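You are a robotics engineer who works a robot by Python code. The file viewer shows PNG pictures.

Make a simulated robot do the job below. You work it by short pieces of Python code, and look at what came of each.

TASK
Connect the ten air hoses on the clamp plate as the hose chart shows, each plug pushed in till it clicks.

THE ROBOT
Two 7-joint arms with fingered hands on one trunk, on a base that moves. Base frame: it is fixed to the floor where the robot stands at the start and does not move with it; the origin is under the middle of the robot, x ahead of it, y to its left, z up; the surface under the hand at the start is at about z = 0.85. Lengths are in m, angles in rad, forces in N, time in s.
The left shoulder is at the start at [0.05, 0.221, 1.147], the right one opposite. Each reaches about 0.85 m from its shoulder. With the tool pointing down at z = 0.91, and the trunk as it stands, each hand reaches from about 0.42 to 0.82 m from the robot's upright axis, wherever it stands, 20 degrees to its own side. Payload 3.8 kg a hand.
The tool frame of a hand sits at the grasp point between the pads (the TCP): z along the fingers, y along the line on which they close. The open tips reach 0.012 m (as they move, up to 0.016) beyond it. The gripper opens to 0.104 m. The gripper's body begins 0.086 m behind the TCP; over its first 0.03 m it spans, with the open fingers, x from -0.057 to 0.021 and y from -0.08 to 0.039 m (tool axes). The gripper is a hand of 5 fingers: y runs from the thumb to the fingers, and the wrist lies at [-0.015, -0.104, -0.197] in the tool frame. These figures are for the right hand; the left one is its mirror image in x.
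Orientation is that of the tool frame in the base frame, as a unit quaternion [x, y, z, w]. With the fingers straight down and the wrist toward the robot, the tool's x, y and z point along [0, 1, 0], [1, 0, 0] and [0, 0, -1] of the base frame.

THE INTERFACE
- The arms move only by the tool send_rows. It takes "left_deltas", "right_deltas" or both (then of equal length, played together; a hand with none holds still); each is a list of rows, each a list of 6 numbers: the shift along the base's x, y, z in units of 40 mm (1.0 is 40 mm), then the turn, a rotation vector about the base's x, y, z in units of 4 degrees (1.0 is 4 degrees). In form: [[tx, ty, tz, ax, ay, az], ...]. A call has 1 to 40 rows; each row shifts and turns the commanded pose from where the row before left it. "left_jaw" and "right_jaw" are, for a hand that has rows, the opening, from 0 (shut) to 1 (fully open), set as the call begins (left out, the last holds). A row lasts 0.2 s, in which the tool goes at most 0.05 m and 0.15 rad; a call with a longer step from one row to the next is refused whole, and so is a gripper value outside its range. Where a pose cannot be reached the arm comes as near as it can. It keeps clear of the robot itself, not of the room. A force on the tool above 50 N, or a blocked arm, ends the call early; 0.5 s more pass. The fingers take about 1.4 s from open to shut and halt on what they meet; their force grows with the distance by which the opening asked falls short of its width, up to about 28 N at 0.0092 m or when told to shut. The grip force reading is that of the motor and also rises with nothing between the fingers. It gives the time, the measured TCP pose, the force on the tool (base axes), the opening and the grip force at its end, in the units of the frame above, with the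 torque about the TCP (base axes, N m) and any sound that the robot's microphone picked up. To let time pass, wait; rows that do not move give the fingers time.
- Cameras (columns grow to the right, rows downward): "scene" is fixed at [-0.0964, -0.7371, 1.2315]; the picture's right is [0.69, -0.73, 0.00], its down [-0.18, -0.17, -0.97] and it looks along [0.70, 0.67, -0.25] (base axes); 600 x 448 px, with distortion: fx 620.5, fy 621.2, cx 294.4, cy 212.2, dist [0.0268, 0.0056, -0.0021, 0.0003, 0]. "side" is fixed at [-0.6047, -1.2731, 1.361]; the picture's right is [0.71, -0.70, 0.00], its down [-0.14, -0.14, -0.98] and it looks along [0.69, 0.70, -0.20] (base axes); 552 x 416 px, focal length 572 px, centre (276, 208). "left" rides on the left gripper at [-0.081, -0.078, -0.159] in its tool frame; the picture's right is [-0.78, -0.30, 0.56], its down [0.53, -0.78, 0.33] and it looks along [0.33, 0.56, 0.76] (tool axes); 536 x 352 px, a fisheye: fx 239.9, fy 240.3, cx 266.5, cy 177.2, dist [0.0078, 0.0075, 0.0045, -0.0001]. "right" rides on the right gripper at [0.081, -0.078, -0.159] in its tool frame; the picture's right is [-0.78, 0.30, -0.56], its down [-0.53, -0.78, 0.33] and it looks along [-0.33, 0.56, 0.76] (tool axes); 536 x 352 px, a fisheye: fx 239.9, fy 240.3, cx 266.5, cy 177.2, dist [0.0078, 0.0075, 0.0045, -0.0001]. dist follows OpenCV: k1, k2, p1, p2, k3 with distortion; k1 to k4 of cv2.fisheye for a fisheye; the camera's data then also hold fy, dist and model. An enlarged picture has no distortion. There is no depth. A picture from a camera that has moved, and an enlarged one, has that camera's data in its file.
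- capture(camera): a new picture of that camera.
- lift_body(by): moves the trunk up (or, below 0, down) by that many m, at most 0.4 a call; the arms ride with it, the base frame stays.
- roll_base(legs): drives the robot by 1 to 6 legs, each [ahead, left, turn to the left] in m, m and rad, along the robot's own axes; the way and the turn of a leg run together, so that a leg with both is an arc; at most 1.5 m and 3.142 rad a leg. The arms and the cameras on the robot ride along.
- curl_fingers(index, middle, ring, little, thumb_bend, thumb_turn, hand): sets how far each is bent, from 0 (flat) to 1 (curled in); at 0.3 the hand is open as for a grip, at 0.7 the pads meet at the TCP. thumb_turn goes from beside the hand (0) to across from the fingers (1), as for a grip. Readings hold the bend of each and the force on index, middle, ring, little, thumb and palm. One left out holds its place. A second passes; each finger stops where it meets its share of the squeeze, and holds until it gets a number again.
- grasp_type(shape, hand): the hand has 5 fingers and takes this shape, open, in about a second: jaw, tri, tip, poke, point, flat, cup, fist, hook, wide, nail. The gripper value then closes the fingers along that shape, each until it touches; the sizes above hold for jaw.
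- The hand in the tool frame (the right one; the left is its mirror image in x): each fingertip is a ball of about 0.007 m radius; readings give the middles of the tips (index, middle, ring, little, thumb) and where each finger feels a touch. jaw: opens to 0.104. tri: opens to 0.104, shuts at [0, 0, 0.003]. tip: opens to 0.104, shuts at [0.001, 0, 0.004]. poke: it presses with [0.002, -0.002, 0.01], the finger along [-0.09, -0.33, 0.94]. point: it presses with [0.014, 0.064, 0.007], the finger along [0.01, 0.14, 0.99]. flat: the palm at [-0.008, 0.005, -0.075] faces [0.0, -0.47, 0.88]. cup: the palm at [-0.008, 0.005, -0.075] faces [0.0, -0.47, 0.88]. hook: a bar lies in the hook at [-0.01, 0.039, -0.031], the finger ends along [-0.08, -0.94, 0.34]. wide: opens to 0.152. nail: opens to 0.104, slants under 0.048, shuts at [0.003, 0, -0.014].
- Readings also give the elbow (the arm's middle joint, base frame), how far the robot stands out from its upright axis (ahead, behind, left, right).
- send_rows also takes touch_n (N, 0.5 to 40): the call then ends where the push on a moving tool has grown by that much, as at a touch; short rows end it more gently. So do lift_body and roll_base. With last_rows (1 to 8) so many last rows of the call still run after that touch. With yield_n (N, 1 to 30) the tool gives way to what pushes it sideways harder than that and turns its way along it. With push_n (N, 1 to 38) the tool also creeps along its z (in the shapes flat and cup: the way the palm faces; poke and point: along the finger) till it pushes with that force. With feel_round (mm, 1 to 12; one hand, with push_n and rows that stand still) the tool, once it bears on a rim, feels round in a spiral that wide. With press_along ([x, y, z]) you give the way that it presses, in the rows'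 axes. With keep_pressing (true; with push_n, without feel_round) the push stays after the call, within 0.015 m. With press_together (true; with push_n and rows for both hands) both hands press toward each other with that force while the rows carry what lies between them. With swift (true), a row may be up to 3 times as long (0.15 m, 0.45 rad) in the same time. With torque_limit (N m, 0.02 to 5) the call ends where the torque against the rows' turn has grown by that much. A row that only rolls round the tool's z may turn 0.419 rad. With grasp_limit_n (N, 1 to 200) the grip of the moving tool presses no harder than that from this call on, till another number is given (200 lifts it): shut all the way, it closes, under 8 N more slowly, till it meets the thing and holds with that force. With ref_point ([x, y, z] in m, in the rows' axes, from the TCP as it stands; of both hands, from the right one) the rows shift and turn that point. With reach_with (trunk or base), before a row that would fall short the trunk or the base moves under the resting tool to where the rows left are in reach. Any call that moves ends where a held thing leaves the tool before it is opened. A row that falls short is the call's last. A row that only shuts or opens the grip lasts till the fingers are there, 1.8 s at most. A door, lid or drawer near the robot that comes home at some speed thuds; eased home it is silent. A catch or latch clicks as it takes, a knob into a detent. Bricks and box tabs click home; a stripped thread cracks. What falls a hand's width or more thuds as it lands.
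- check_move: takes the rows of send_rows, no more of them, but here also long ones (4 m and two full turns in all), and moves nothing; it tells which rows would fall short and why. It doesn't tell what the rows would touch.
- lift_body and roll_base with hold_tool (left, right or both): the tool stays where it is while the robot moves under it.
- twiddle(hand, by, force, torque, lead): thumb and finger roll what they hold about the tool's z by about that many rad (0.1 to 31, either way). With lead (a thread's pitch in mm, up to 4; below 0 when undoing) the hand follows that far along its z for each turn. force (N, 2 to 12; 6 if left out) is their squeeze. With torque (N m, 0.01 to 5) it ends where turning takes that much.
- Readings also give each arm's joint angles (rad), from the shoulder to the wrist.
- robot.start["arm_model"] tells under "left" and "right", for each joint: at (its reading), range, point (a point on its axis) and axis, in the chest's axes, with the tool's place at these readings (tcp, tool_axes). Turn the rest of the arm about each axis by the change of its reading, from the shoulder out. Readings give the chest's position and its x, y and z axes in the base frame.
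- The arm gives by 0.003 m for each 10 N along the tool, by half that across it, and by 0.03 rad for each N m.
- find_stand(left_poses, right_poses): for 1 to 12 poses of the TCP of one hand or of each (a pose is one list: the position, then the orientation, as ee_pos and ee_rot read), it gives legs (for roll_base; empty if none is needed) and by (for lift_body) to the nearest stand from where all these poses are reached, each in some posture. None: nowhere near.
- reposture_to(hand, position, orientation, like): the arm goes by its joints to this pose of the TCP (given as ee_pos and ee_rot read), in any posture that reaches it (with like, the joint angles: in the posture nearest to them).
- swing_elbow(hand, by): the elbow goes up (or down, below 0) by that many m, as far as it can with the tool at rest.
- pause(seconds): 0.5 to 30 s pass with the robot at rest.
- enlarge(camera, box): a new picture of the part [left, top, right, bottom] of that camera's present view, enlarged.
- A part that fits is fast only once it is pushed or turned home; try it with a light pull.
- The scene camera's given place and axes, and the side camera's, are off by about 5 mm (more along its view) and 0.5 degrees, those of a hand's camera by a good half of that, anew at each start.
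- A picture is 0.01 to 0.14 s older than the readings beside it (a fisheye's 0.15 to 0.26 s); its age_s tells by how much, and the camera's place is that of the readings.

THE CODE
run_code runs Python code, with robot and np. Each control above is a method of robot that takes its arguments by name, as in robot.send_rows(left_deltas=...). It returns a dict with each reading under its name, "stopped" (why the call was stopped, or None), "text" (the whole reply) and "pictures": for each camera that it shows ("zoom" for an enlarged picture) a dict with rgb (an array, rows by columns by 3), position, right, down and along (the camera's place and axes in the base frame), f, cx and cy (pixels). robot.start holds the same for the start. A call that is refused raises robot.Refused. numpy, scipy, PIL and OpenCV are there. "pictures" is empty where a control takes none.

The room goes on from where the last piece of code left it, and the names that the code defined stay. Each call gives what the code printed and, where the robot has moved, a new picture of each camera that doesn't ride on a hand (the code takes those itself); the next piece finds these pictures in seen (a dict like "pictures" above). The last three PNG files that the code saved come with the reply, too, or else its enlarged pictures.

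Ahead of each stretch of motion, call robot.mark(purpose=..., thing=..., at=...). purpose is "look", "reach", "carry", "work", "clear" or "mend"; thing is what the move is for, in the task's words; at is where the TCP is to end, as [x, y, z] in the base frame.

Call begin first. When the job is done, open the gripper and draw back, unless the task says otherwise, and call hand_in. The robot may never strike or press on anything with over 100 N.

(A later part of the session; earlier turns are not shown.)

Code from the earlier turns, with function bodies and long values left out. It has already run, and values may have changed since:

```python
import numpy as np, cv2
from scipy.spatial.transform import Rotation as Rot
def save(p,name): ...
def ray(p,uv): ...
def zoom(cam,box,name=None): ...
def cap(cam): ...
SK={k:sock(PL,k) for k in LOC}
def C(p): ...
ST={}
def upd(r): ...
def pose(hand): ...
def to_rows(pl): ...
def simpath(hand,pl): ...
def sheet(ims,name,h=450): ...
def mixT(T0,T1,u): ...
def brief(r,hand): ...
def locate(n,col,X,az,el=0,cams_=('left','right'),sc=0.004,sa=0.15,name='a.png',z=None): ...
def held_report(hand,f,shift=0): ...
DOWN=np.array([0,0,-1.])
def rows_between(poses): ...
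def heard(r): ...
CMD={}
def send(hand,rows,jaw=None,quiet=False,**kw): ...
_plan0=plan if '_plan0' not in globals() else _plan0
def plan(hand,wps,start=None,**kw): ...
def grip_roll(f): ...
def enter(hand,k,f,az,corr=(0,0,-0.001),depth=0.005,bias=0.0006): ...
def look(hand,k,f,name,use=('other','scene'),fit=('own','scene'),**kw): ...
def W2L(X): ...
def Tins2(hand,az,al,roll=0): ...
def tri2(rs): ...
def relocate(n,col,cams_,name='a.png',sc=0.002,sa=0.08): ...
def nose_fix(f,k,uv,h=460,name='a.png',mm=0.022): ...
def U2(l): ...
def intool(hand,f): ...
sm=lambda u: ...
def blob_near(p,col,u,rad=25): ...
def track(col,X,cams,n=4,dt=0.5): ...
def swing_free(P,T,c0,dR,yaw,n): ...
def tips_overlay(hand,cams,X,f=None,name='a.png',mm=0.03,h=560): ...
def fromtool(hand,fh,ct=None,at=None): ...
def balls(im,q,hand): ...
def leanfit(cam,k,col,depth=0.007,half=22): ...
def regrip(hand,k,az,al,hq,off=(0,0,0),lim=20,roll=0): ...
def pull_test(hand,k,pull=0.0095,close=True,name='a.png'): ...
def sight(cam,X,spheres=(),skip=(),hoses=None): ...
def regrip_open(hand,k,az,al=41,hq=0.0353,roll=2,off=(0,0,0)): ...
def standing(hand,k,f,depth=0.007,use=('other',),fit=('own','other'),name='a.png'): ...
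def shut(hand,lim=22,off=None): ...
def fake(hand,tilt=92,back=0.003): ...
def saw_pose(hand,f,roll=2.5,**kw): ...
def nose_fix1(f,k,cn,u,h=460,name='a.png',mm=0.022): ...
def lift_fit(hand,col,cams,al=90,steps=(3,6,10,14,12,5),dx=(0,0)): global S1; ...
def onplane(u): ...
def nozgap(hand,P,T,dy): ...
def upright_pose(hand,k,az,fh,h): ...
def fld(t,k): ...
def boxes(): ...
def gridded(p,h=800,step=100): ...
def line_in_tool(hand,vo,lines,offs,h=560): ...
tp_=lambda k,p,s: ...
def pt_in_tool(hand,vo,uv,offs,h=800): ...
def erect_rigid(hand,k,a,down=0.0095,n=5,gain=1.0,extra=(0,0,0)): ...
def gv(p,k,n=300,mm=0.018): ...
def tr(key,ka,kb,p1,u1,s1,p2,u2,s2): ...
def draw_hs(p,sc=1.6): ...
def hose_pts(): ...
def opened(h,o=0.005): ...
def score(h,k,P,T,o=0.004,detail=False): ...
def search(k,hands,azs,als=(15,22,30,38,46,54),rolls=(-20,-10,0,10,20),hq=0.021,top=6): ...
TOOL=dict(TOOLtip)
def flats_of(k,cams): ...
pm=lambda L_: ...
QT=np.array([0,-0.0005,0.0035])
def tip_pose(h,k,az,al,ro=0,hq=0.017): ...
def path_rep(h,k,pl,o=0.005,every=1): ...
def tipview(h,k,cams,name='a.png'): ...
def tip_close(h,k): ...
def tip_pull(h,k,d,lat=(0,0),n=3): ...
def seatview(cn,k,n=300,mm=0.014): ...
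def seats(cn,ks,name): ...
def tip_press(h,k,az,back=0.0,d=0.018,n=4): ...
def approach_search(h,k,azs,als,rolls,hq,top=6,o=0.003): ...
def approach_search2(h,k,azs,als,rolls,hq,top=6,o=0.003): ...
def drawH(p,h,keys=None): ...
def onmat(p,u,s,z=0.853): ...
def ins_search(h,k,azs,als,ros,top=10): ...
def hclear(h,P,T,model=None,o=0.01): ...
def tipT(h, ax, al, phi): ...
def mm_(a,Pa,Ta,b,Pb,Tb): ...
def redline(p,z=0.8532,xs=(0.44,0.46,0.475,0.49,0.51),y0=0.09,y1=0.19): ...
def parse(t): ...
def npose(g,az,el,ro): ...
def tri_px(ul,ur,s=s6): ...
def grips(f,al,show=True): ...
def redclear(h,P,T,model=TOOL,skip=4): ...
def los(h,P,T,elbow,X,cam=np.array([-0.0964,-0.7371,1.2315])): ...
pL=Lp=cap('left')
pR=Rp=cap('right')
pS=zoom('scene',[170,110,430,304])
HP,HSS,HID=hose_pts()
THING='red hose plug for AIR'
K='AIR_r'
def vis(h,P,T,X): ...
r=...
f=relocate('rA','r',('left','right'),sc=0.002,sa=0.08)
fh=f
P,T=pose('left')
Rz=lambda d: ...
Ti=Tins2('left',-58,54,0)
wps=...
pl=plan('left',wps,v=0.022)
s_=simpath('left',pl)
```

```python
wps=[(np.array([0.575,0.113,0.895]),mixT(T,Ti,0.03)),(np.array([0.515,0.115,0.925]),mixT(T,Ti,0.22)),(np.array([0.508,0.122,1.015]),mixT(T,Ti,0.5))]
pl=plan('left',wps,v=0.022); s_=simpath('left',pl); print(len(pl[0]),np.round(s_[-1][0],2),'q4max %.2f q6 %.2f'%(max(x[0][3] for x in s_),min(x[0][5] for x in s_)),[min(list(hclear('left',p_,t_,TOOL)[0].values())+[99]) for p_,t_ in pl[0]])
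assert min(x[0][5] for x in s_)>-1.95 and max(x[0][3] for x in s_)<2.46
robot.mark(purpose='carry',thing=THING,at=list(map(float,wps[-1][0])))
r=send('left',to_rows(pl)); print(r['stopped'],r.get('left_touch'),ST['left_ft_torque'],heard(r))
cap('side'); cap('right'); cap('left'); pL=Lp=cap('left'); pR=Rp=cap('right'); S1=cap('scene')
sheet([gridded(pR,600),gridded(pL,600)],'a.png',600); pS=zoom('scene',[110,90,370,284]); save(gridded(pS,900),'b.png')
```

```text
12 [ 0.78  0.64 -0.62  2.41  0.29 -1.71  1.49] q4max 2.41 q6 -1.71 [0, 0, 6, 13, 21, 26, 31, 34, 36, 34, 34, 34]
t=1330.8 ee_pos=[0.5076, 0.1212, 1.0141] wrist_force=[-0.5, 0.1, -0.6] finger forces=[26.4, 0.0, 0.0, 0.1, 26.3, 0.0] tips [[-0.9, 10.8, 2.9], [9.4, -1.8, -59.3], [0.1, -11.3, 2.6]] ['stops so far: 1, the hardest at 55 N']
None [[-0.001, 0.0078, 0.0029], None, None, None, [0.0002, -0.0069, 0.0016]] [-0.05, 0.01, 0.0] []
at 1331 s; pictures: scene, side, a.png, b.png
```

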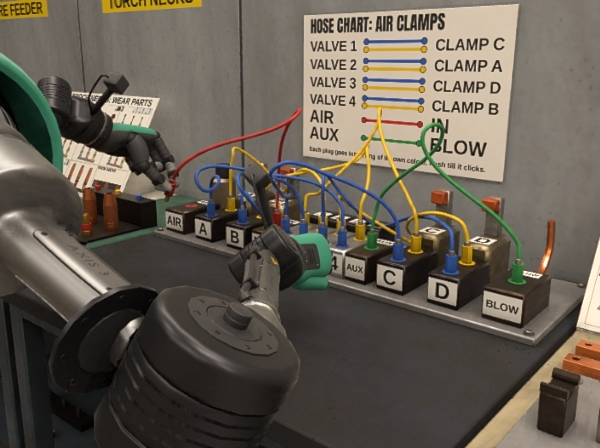

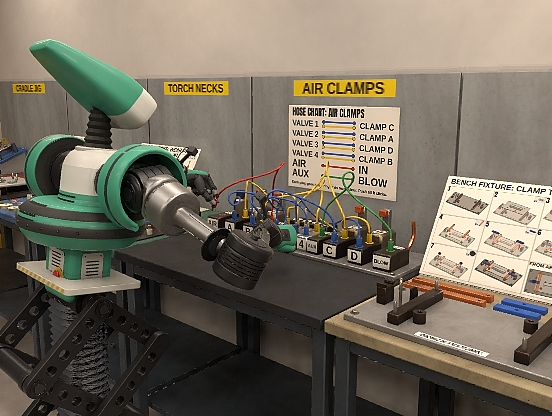

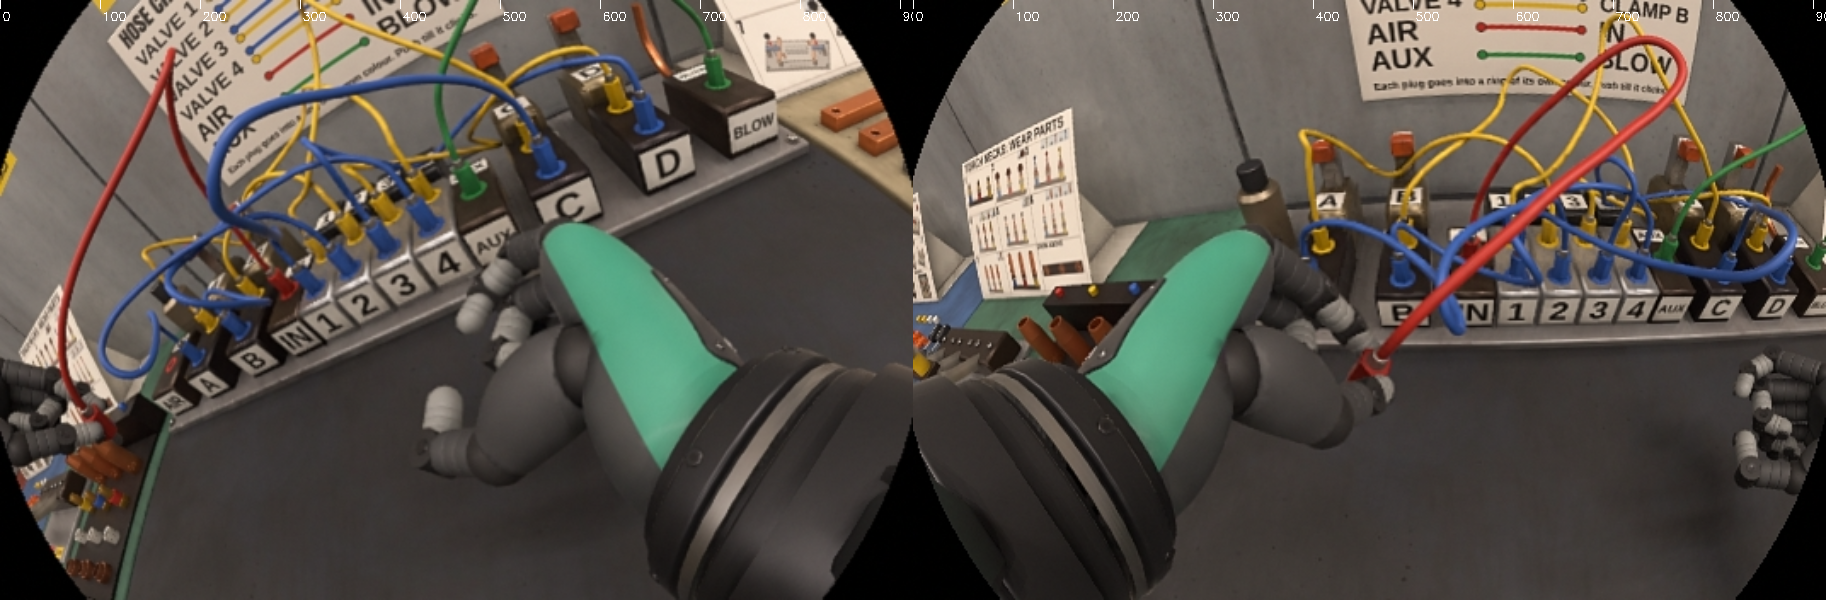

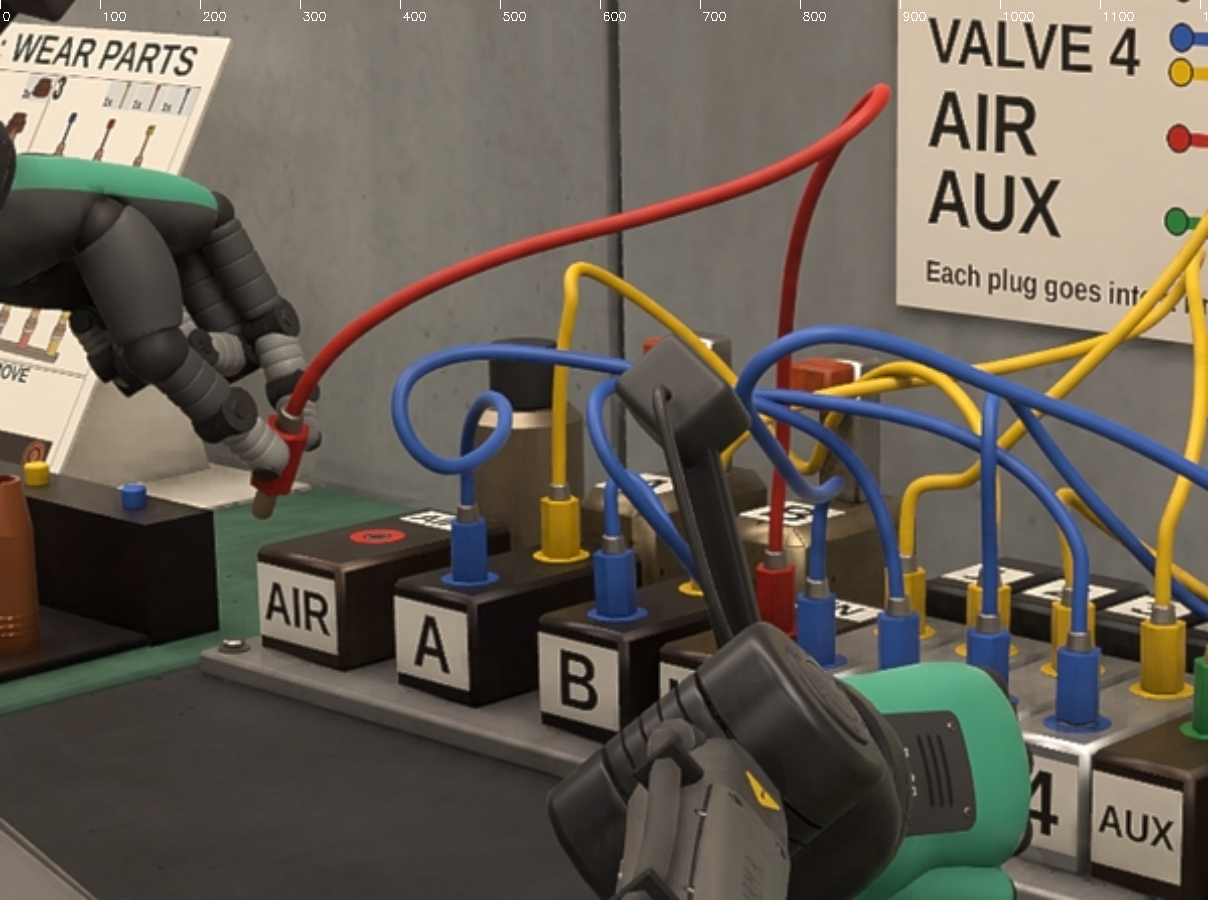

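```python
P,T=pose('left'); a0=T@fh['at']
f=locate('rA','r',P+T@fh['ct'],np.degrees(np.arctan2(a0[1],a0[0])),el=np.degrees(np.arcsin(a0[2])),cams_=('left','scene'),sc=0.002,sa=0.12); held_report('left',f); print(grip_roll(f)); fh=f
al=min(62,fh['tilt']+2); Tt=Tins2('left',-60,al,0); a=Tt@fh['at']; tipt=fh['ct']+0.028*fh['at']; Pt=SK[K]-a*0.012/(-a[2])-Tt@tipt; print(al,np.round(np.degrees(a[:2]),1),np.round(Pt,3))
wps=[(np.array([0.56,0.22,1.02]),mixT(T,Tt,0.55)),(np.array([0.655,0.305,0.995]),Tt),(Pt+[0,0,0.014],Tt),(Pt,Tt,0.012)]
pl=plan('left',wps,v=0.026); s_=simpath('left',pl); print(len(pl[0]),np.round(s_[-1][0],2),'min|q6| %.2f'%min(abs(x[0][5]) for x in s_),np.round(s_[-1][-1][3],2))
for p_,t_ in pl[0]:
    pts=np.array([p_+t_@(fh['ct']+u*fh['at']) for u in(-0.02,0,0.013,0.028)]); W=p_+TOOL['left'][0]@t_.T; print(np.round(p_,3),hclear('left',p_,t_,TOOL),'plug',int(1000*(np.linalg.norm(HP[:,None]-pts[None],axis=2).min()-0.011)),'ymax %.3f'%(W[:,1]+TOOL['left'][1]).max())
Pe=Pt-[0,0,0.027]; W=Pe+TOOL['left'][0]@Tt.T; m=W[:,1]+TOOL['left'][1]>0.41; print(score('left',K,Pe,Tt,o=0,detail=True),'lowest part beyond y=0.41: %.3f'%(W[m,2]-TOOL['left'][1][m]).min())
```

```text
rA [0.5086 0.1229 1.0071] az 91.4 el -61.9 roll -16 cost -43.6 
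[(43.6, [0.0, 0.0, 0.0]), (43.6, [0.0, -0.0, -0.0]), (43.6, [0.0, -0.0, 0.0]), (43.1, [0.0, -0.0, 0.0])]
held: centre [4.6 0.3 5.7] tilt 55.4 side 1.6 alts [(43.6, [0.0, 0.0, 0.0]), (43.6, [0.0, -0.0, -0.0]), (43.6, [0.0, -0.0, 0.0]), (43.1, [0.0, -0.0, 0.0])]
-17.38137060350431
57.43463578511895 [ 2.4 -0.9] [0.693 0.317 0.959]
15 [ 0.63  0.73 -0.19  1.55  1.02 -0.81  0.96] min|q6| 0.81 [0.2  0.44 0.96]
[0.511 0.127 1.014] ({'2Ab': 38}, 152) plug 31 ymax 0.213
[0.519 0.143 1.015] ({}, 153) plug 42 ymax 0.234
[0.53  0.164 1.017] ({}, 147) plug 61 ymax 0.263
[0.542 0.186 1.018] ({}, 138) plug 83 ymax 0.292
[0.554 0.207 1.019] ({}, 130) plug 85 ymax 0.321
[0.568 0.226 1.017] ({}, 119) plug 83 ymax 0.346
[0.585 0.243 1.013] ({}, 106) plug 75 ymax 0.367
[0.603 0.259 1.009] ({}, 95) plug 67 ymax 0.388
[0.621 0.275 1.004] ({}, 84) plug 62 ymax 0.408
[0.639 0.291 0.999] ({}, 69) plug 64 ymax 0.428
[0.658 0.303 0.992] ({}, 58) plug 68 ymax 0.443
[0.677 0.312 0.982] ({}, 50) plug 75 ymax 0.453
[0.689 0.316 0.97 ] ({}, 40) plug 79 ymax 0.457
[0.693 0.317 0.962] ({}, 34) plug 78 ymax 0.458
[0.693 0.317 0.959] ({}, 32) plug 78 ymax 0.458
(np.float64(10.1), {}) lowest part beyond y=0.41: 0.919
at 1331 s; pictures: a.png
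```

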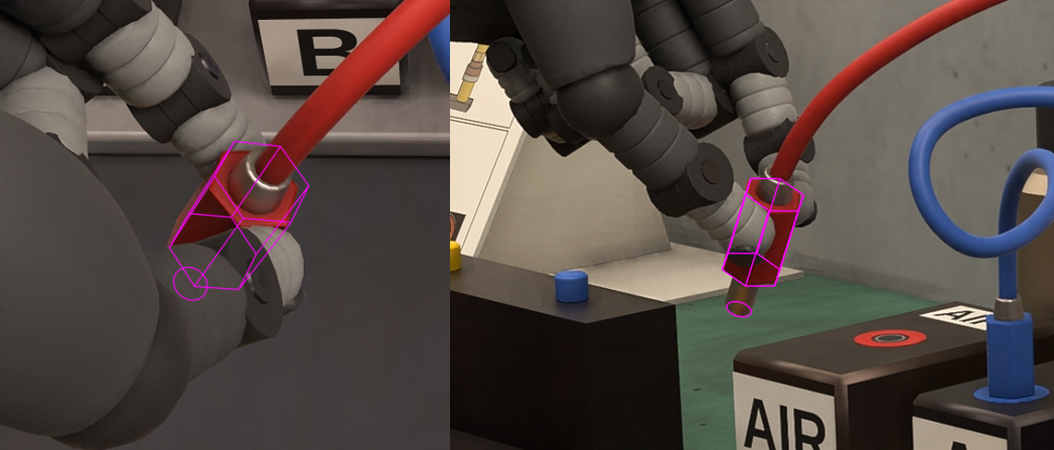

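```python
pz=zoom('scene',[50,165,190,270]); pzl=zoom('left',[40,140,180,240]); 
save(np.hstack([gridded(pz,640),gridded(pzl,640)]),'a.png'); print(pz['rgb'].shape,pzl['rgb'].shape)
```

```text
(447, 600, 3) (536, 536, 3)
at 1331 s; pictures: a.png
```

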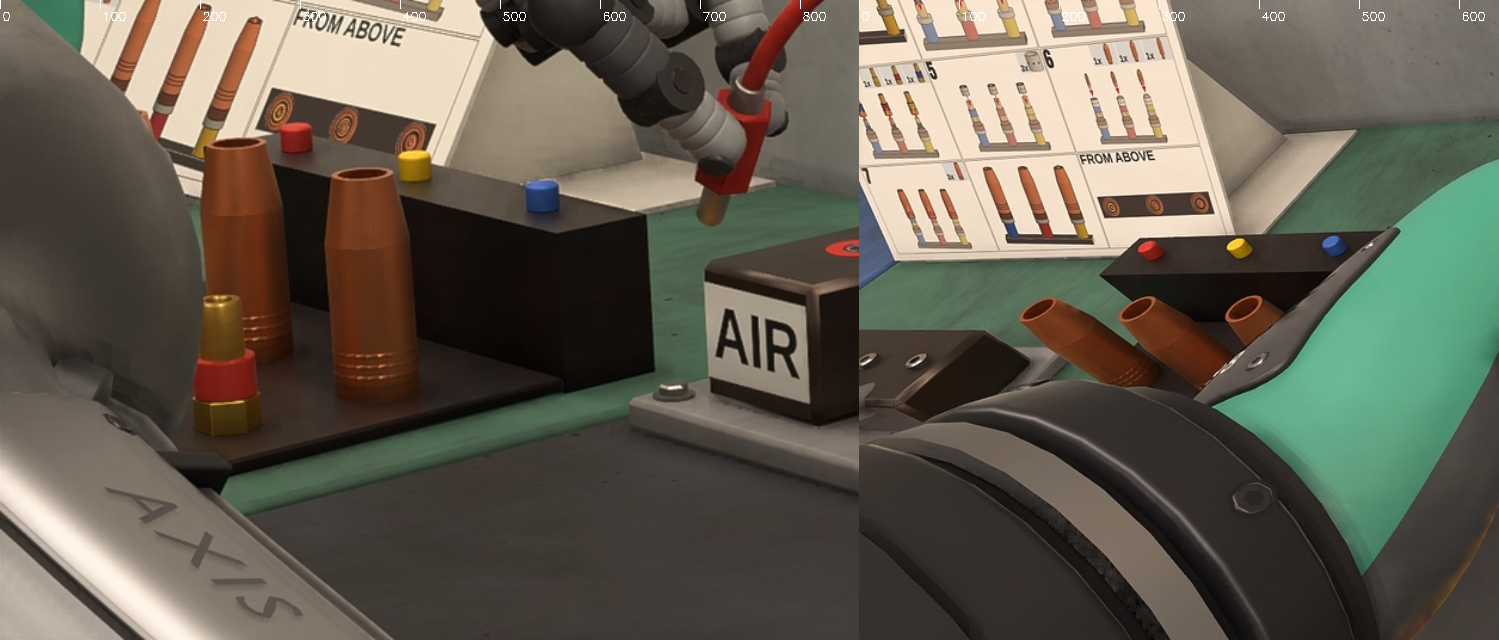

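```python
def tq(us,ul): return tri2([ray(C(pz),np.array(us,float)*447/640),ray(C(pzl),(np.array(ul,float)-[859,0])*536/640)])
noz,e1=tq((362,174),(1248,306)); noz2,e2=tq((237,144),(1140,308)); peg,e3=tq((542,186),(1331,241)); print(np.round(noz,3),np.round(noz2,3),np.round(peg,3),np.round([e1[0],e2[0],e3[0]],4))
o,d=ray(C(pz),np.array([557,232])*447/640); cz=peg[2]-0.010; print('block corners',np.round(o+d*(cz-o[2])/d[2],3)); o,d=ray(C(pz),np.array([646,214])*447/640); cb=o+d*(cz-o[2])/d[2]; print(np.round(cb,3))
OBS=[(np.array([noz[0],noz[1],z]),0.015) for z in np.linspace(0.86,noz[2]-0.005,6)]+[(np.array([noz2[0],noz2[1],z]),0.015) for z in np.linspace(0.86,noz2[2]-0.005,6)]+[(peg-[0,0,0.003],0.008)]+[(np.array([x,y,cz-0.003]),0.004) for x in np.linspace(cb[0]-0.04,cb[0],5) for y in np.linspace(cb[1],cb[1]+0.1,8)]
OC=np.array([o[0] for o in OBS]); OR=np.array([o[1] for o in OBS])
def obs_clear(P,T,elbow):
    W=P+TOOL['left'][0]@T.T; wr=P+T@[0.015,-0.104,-0.197]; F=elbow+np.linspace(0,1,20)[:,None]*(wr-elbow); X=np.vstack([W,F]); r_=np.r_[TOOL['left'][1],np.linspace(0.065,0.042,20)]
    D=np.linalg.norm(X[:,None]-OC[None],axis=2)-r_[:,None]-OR[None]; return int(1000*D[:118].min()),int(1000*D[118:].min())
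for az in(-60,-50,-40):
    for al in(57,50,44):
        P_,T_=tip_pose('left',K,az,al,0,0.016); pl_=_plan0('left',[(np.array([0.6,0.26,1.01]),mixT(T,T_,0.7)),(P_,T_)],v=0.04,start=(P,T)); s_=simpath('left',pl_)
        print(az,al,obs_clear(P_,T_,s_[-1][-1][3]),np.round(s_[-1][-1][3],2),score('left',K,P_,T_,o=0.004,detail=True))
```

```text
[0.581 0.446 0.937] [0.576 0.524 0.937] [0.656 0.452 0.919] [0.0008 0.0002 0.0006]
block corners [0.642 0.422 0.909]
[0.681 0.422 0.909]
-60 57 (16, 59) [0.2  0.44 0.96] (np.float64(8.7), {})
-60 50 (25, 76) [0.21 0.43 0.96] (np.float64(8.7), {})
-60 44 (33, 92) [0.22 0.43 0.97] (np.float64(8.6), {})
-50 57 (20, 79) [0.19 0.43 0.95] (np.float64(7.1), {})
-50 50 (28, 94) [0.2  0.43 0.95] (np.float64(8.7), {})
-50 44 (36, 108) [0.21 0.43 0.96] (np.float64(8.6), {})
-40 57 (26, 103) [0.18 0.42 0.94] (np.float64(3.9), {})
-40 50 (33, 116) [0.2  0.42 0.95] (np.float64(8.7), {})
-40 44 (41, 127) [0.21 0.42 0.96] (np.float64(8.6), {})
at 1331 s; pictures: none, as the robot has not moved
```

```python
Tt=Tins2('left',-52,55,0); a=Tt@fh['at']; Pt=SK[K]-a*0.012/(-a[2])-Tt@tipt; print(np.round(np.degrees(a[:2]),1),np.round(Pt,3))
wps=[(np.array([0.56,0.22,1.02]),mixT(T,Tt,0.55)),(np.array([0.655,0.303,0.995]),Tt),(Pt+[0,0,0.014],Tt),(Pt,Tt,0.012)]
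pl=plan('left',wps,v=0.026); s_=simpath('left',pl); print([obs_clear(p_,t_,x[-1][3]) for (p_,t_),x in zip(pl[0],s_)][5:])
robot.mark(purpose='carry',thing=THING,at=list(map(float,Pt)))
r=send('left',to_rows(pl)); print(r['stopped'],r.get('left_touch'),ST['left_ft_torque'],heard(r))
cap('side'); cap('right'); cap('left'); S1=cap('scene')
f=look('left',K,fh,'a.png',use=('scene','other'),fit=('own','scene'),sa=0.2,starts=4); print(grip_roll(f))
pS=zoom('scene',[110,90,370,284]); save(gridded(pS,900),'b.png')
```

```text
[1.  1.3] [0.694 0.315 0.959]
[(154, 255), (133, 237), (114, 217), (97, 195), (82, 174), (74, 152), (68, 130), (57, 114), (49, 105), (46, 103)]
t=1334.2 ee_pos=[0.6945, 0.3173, 0.96] wrist_force=[0.6, 0.1, -1.3] finger forces=[26.1, 0.0, 0.0, 0.0, 26.1, 0.0] tips [[-1.2, 10.8, 3.6], [9.4, -1.8, -59.3], [0.1, -11.3, 2.6]] ['stops so far: 1, the hardest at 55 N']
None [[-0.0008, 0.008, 0.0033], None, None, None, [0.0004, -0.0072, 0.0021]] [0.03, 0.0, 0.01] []
held: centre [ 6.1 -1.1  4.9] tilt 60.7 side -0.7 alts [(58.7, [0.0, 0.0, 0.0]), (58.4, [-0.0, -0.0, 0.0]), (58.3, [-0.0, -0.0, -0.0]), (57.9, [-0.0, -0.0, 0.0])]
own shift [-1.1  1.1] 138 other [0.5 4. ] 114 | tip - socket (mm) [-2.8  2.8 13.7] lean (deg) [-3.9  4.5]
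-24.769916662537184
at 1337 s; pictures: scene, side, a.png, b.png
```

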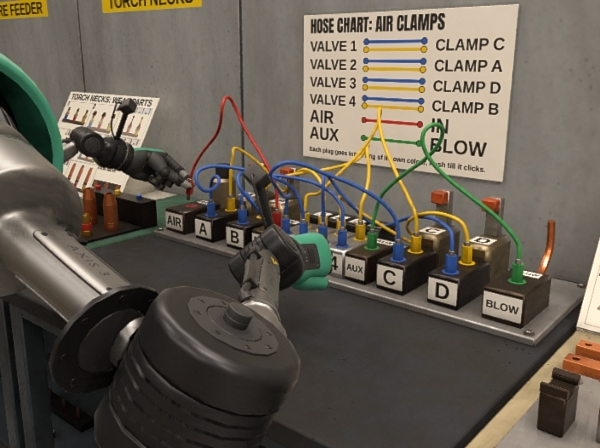

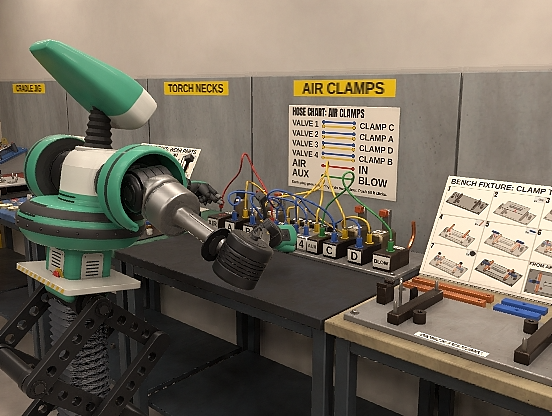

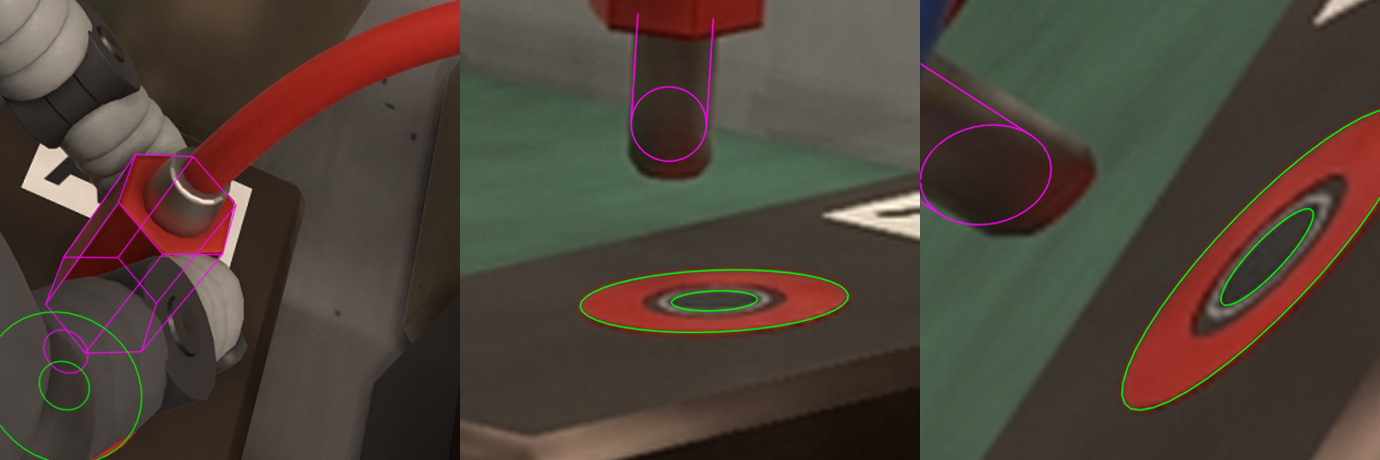

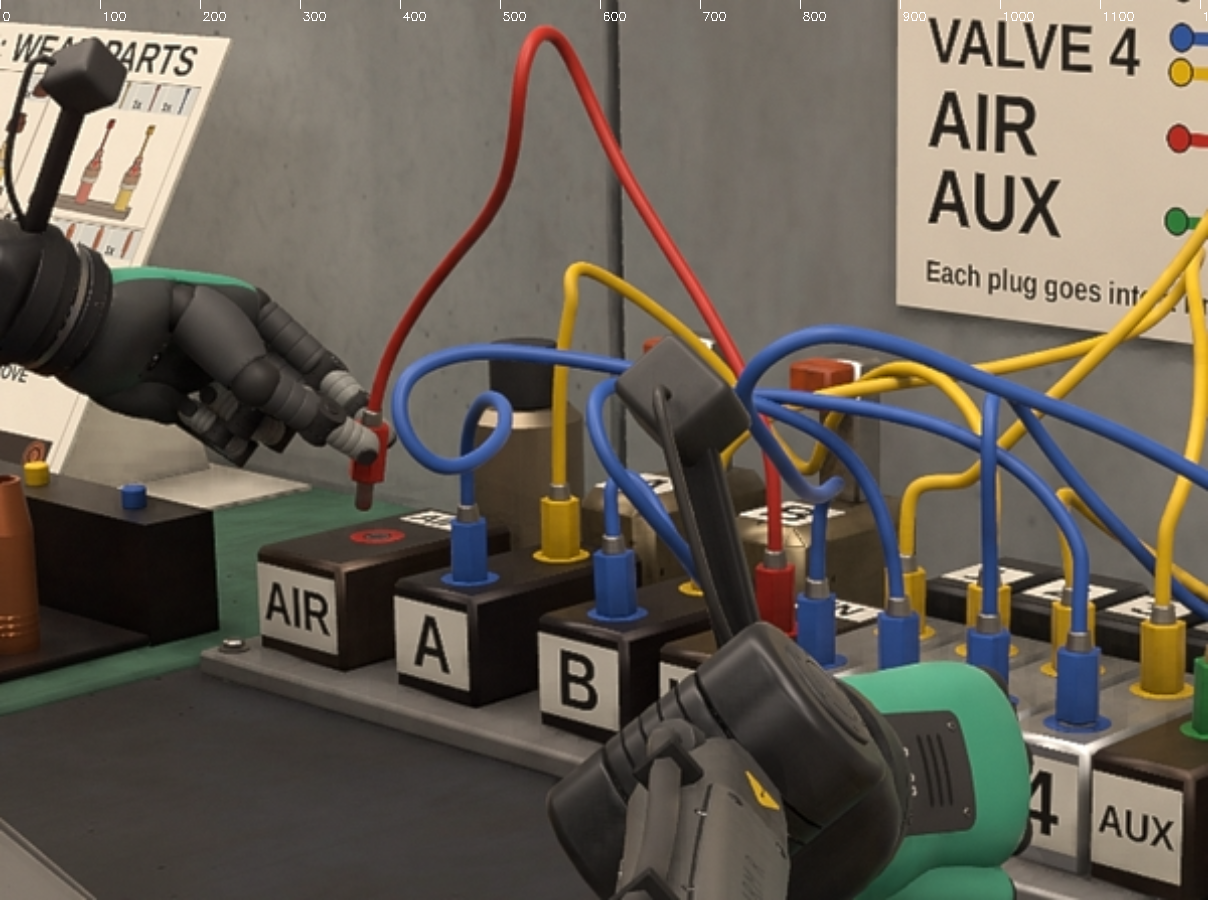

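```python
g=nose_fix(f,K,{'scene':(210,141),'other':(100,180)},name='a.png'); g1=nose_fix1(f,K,'scene',(210,141),name='b.png')
```

```text
tip - socket [-0.4  5.7 11. ] [0.0001 0.0001]
tip - socket [-2.6  2.9 11.9] cond 0.87
at 1337 s; pictures: a.png, b.png
```

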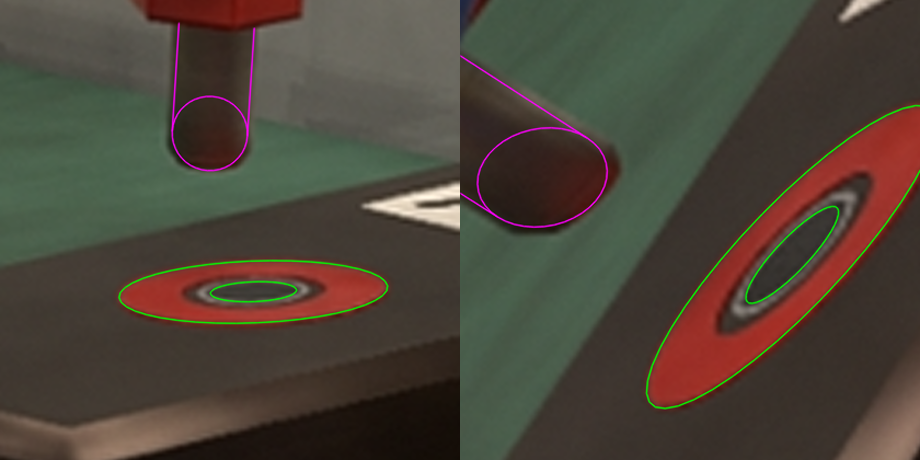

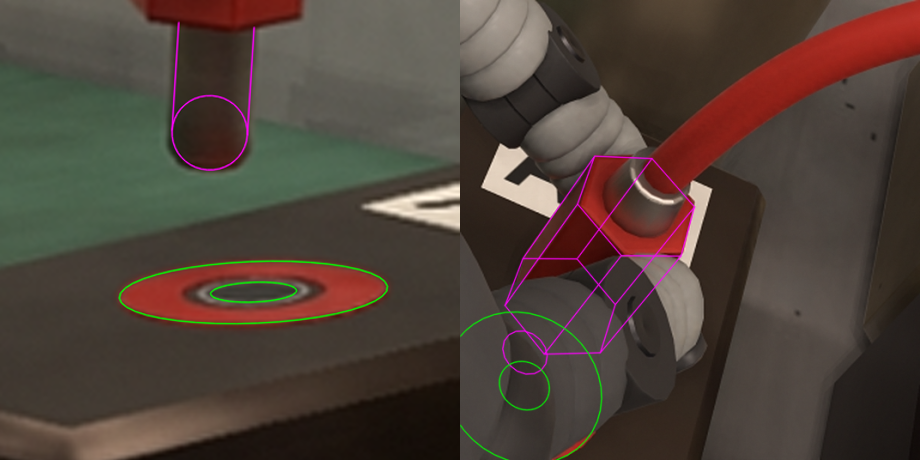

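```python
P,T=pose('left'); tip=0.75*g1['tip']+0.25*g['tip']; tipt=T.T@(tip-P)
T2=Tins2('left',-52,57,0); a2=T2@f['at']; P2=SK[K]-0.0035*a2-T2@tipt; print(np.round(np.degrees(a2[:2]),1),np.round(P2-P,4))
robot.mark(purpose='carry',thing=THING,at=list(map(float,P2)))
r=send('left',to_rows(plan('left',[(P2,T2)],v=0.005,w=0.05)))
fh=f; fh['ct']=tipt-0.028*f['at']; cap('side'); cap('right'); cap('left'); S1=cap('scene')
f=look('left',K,fh,'a.png',use=('scene','other'),fit=('own','scene'),sa=0.08,starts=3); print(grip_roll(f))
```

```text
[-2.8  2.5] [ 0.0015 -0.0025 -0.0082]
t=1338.8 ee_pos=[0.6949, 0.3147, 0.9516] wrist_force=[-0.6, 0.1, -0.7] finger forces=[26.6, 0.1, 0.1, 0.0, 26.7, 0.0] tips [[-1.2, 10.8, 3.6], [9.4, -1.8, -59.3], [1.2, -10.7, 2.1]] ['stops so far: 1, the hardest at 55 N']
held: centre [6.2 1.2 5. ] tilt 66.7 side 2.5 alts [(57.7, [0.0, 0.0, 0.0]), (57.6, [0.1, -0.0, 0.0]), (56.8, [0.0, -0.0, 0.0])]
own shift [-0.1  0.8] 143 other [-0.3  2.1] 131 | tip - socket (mm) [-1.6  3.6  5.3] lean (deg) [-4.2  8.9]
-24.523021132830195
at 1339 s; pictures: scene, side, a.png
```

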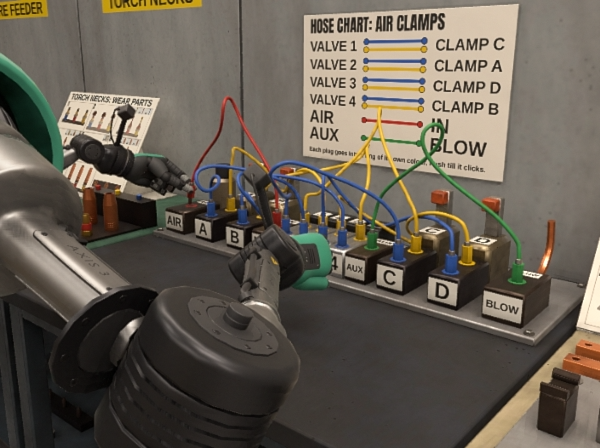

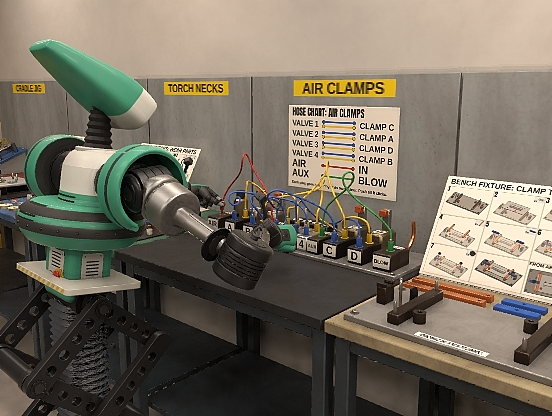

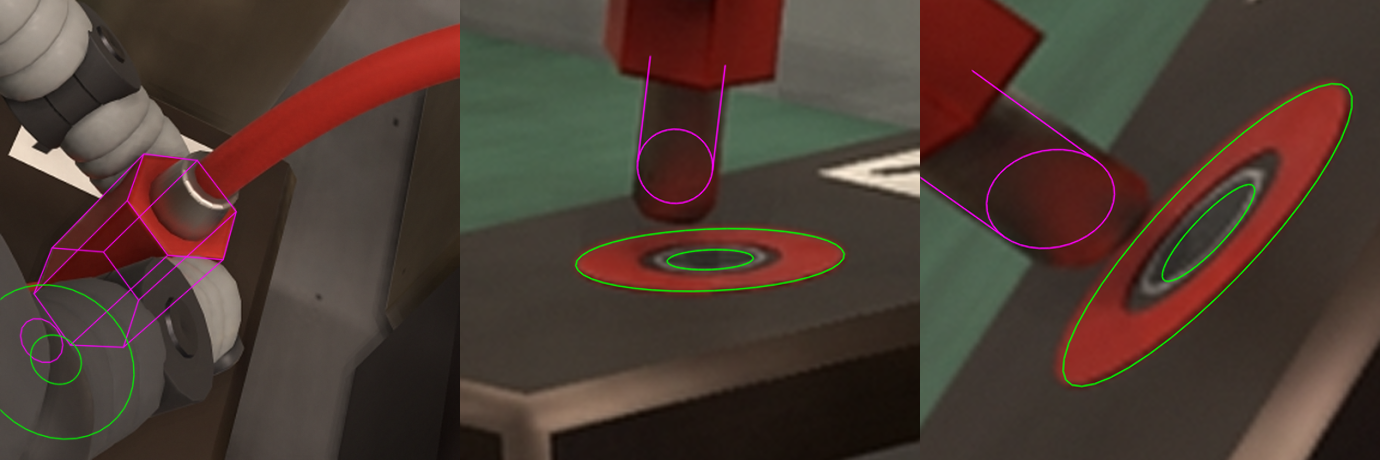

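```python
g=nose_fix1(f,K,'scene',(215,184),name=None) if False else nose_fix1(f,K,'scene',(215,184),name='b.png')
r=enter('left',K,g,-62,corr=(0,0,0),depth=0.004,bias=0.0006); print(r.get('left_touch'),ST['left_ft_torque'],heard(r),np.round(1000*(CMD['left'][0]-pose('left')[0]),1))
fh=f; cap('side'); cap('right'); cap('left'); S1=cap('scene')
f=look('left',K,fh,'a.png',use=('scene','other'),fit=('own','scene'),sa=0.1,starts=3); print(grip_roll(f))
```

```text
tip - socket [-1.5  3.8  3.5] cond 0.89
t=1340.5 ee_pos=[0.6977, 0.3099, 0.9446] wrist_force=[0.1, -0.4, -0.3] finger forces=[26.4, 0.0, 0.0, 0.1, 26.2, 0.1] tips [[-1.2, 10.8, 3.6], [9.4, -1.8, -59.3], [-0.5, -11.3, 2.0]] ['stops so far: 1, the hardest at 55 N']
[[-0.0014, 0.0078, 0.0033], None, None, None, [0.0007, -0.007, 0.0021]] [0.04, 0.01, -0.02] [] [-1.4  1.1 -0.5]
held: centre [6.6 0.  3.7] tilt 69.6 side 0.6 alts [(54.0, [0.0, 0.0, 0.0]), (53.8, [0.0, 0.0, -0.0]), (53.5, [0.0, 0.0, -0.0])]
own shift [-1.2  0.9] 144 other [-0.5  1.5] 144 | tip - socket (mm) [-1.  -0.5 -1. ] lean (deg) [-7.5  9.9]
-24.29639983547324
at 1341 s; pictures: scene, side, b.png, a.png
```

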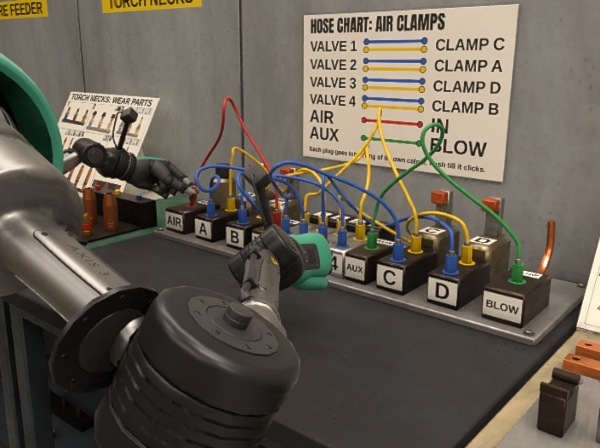

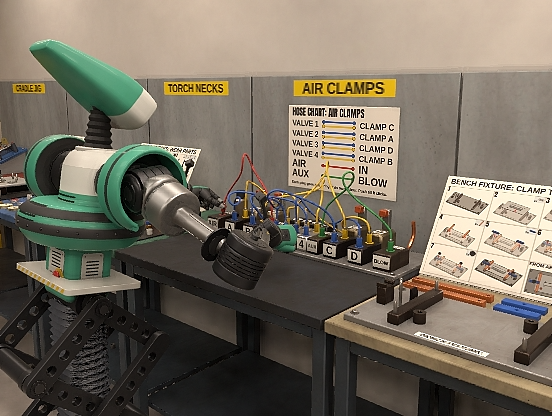

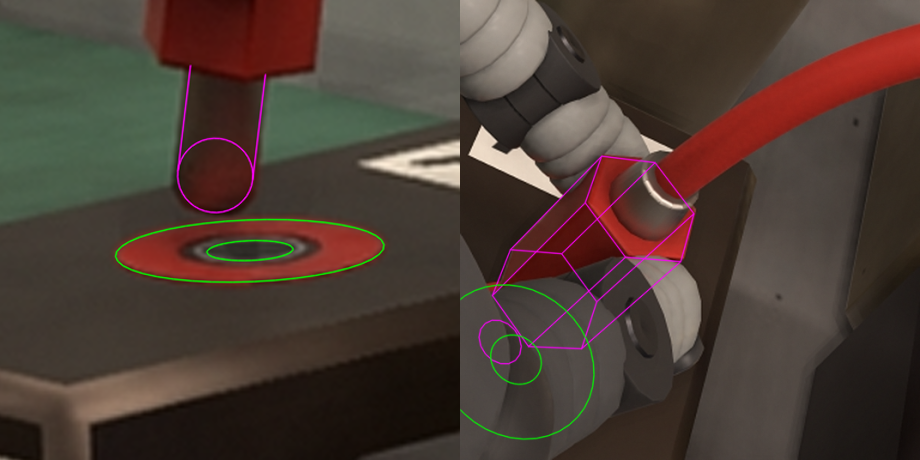

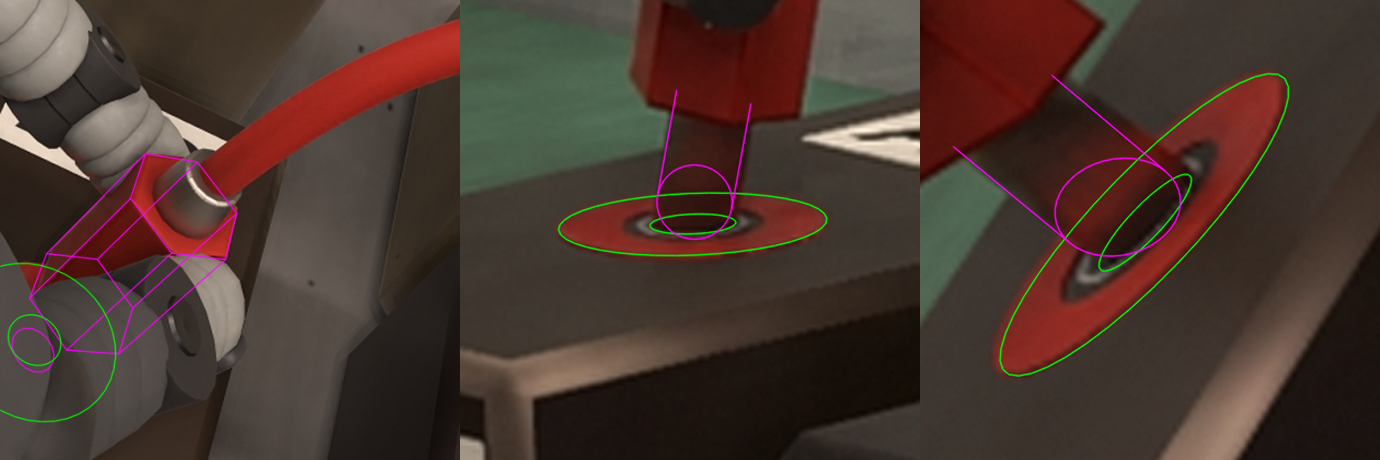

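```python
P,T=pose('left'); q0=P+T@QT; print(np.round(1000*(q0-SK[K]),1))
lat=np.array([-0.0023,0.0032,0]); T2=Tins2('left',-52,51,0)
ps=[(P,T)]
for u,v_,dz in((0.35,0.1,0.0015),(0.7,0.35,0.003),(1,0.7,0.005),(1,1,0.008)):
    T_=mixT(T,T2,v_); ps.append((q0+u*lat-[0,0,dz]-T_@QT,T_))
robot.mark(purpose='work',thing=THING,at=list(map(float,ps[-1][0])))
r=send('left',rows_between(ps)); print(r.get('left_touch'),ST['left_ft_torque'],heard(r),np.round(1000*(CMD['left'][0]-pose('left')[0]),1))
fh=dict(f); P,T=pose('left'); fh['at']=T.T@DOWN; fh['ct']=T.T@(SK[K]+[0,0,0.021]-P); cap('side'); cap('right'); cap('left'); S1=cap('scene')
f=look('left',K,fh,'a.png',use=('scene','other'),fit=('own','scene','other'),sa=0.06,starts=3); print(grip_roll(f))
```

```text
[ 3.1 -7.2 31. ]
t=1341.7 ee_pos=[0.6954, 0.312, 0.9417] wrist_force=[4.2, -0.5, 7.1] finger forces=[28.5, 0.0, 0.0, 0.0, 25.1, 0.1] tips [[-1.2, 10.8, 3.6], [9.4, -1.8, -59.3], [-1.1, -10.6, 1.5]] ['stops so far: 1, the hardest at 55 N']
[[-0.0009, 0.0081, 0.0028], None, None, None, [-0.002, -0.0067, 0.0019]] [0.01, -0.16, 0.0] [] [ 0.1  0.9 -4.8]
held: centre [5.3 0.1 4.3] tilt 59.0 side 0.6 alts [(61.4, [0.0, 0.0, 0.0]), (61.3, [0.0, -0.0, 0.0]), (60.9, [0.1, 0.0, 0.0])]
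own shift [-1.2  0.7] 167 other [-0.6  1.4] 151 | tip - socket (mm) [-0.9 -0.2 -3.6] lean (deg) [-3.8  6.4]
-26.486034680883364
at 1342 s; pictures: scene, side, a.png
```

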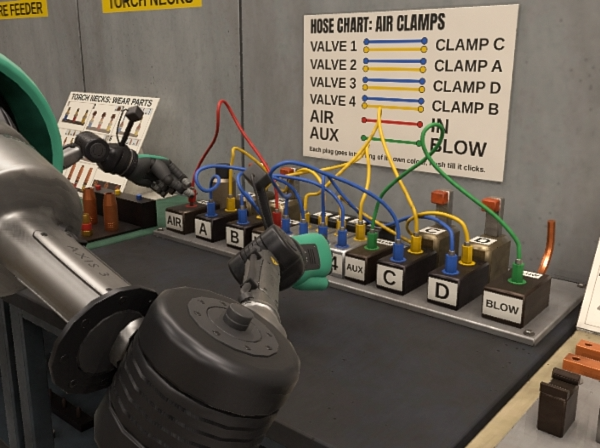

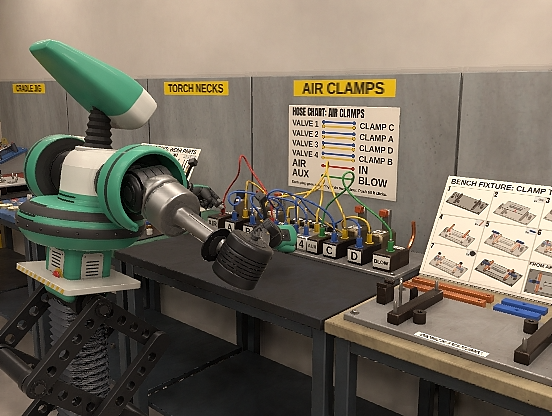

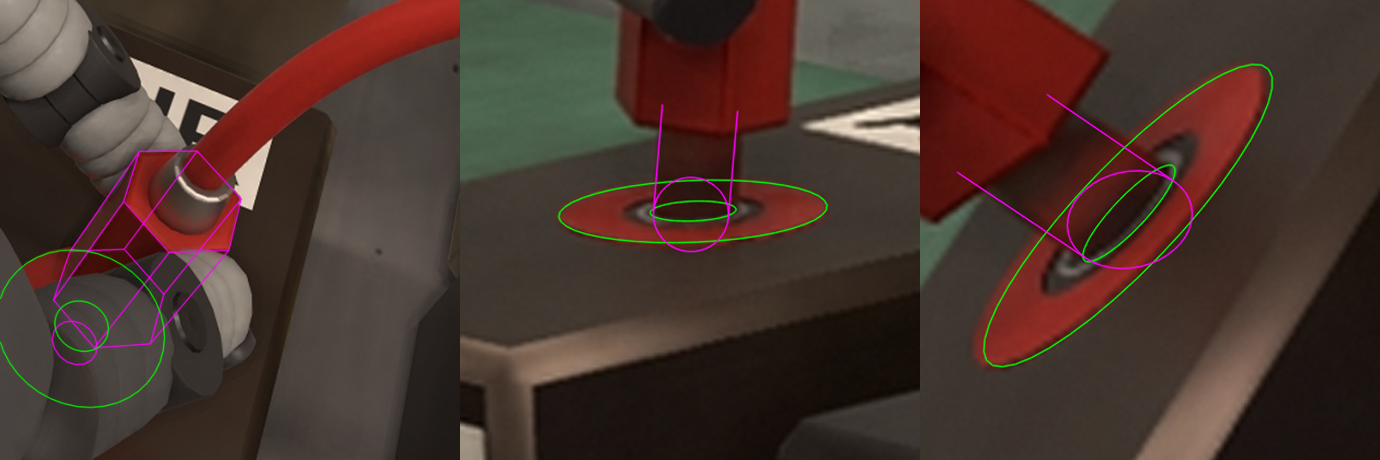

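```python
z0=pose('left')[0][2]
r=send('left',[[0.0005/0.04,0.0016/0.04,-0.0005/0.04,0,0,0],[0.0005/0.04,0.0016/0.04,-0.001/0.04,0,0,0],[0,0.0004/0.04,-0.002/0.04,0,0,0]]); print('sank %.1f'%(1000*(z0-pose('left')[0][2])),heard(r),r.get('left_touch'),ST['left_ft_torque'],np.round(1000*(CMD['left'][0]-pose('left')[0]),1))
fh=f; cap('side'); cap('right'); cap('left'); S1=cap('scene')
f=look('left',K,fh,'a.png',use=('scene','other'),fit=('own','scene','other'),sa=0.06,starts=3); print(grip_roll(f))
```

```text
t=1343.0 ee_pos=[0.6949, 0.3155, 0.938] wrist_force=[0.5, -1.2, 7.8] finger forces=[25.1, 0.0, 0.0, 0.1, 26.2, 0.0] tips [[-1.2, 10.8, 3.6], [9.4, -1.8, -59.3], [-2.0, -11.5, 1.9]] ['stops so far: 1, the hardest at 55 N']
sank 3.7 [] [[-0.0009, 0.0075, 0.0026], None, None, None, [-0.0022, -0.0073, 0.002]] [-0.04, -0.11, 0.02] [ 1.6  1.  -4.6]
held: centre [3.8 0.3 5.5] tilt 55.8 side -3.8 alts [(44.9, [0.0, 0.0, 0.0]), (44.6, [0.0, 0.0, 0.0]), (43.6, [0.0, -0.0, -0.0])]
own shift [-1.1  0. ] 164 other [-0. -0.] 44 | tip - socket (mm) [-0.9  0.3 -7. ] lean (deg) [-5.2  1.4]
-29.258208072119857
at 1343 s; pictures: scene, side, a.png
```

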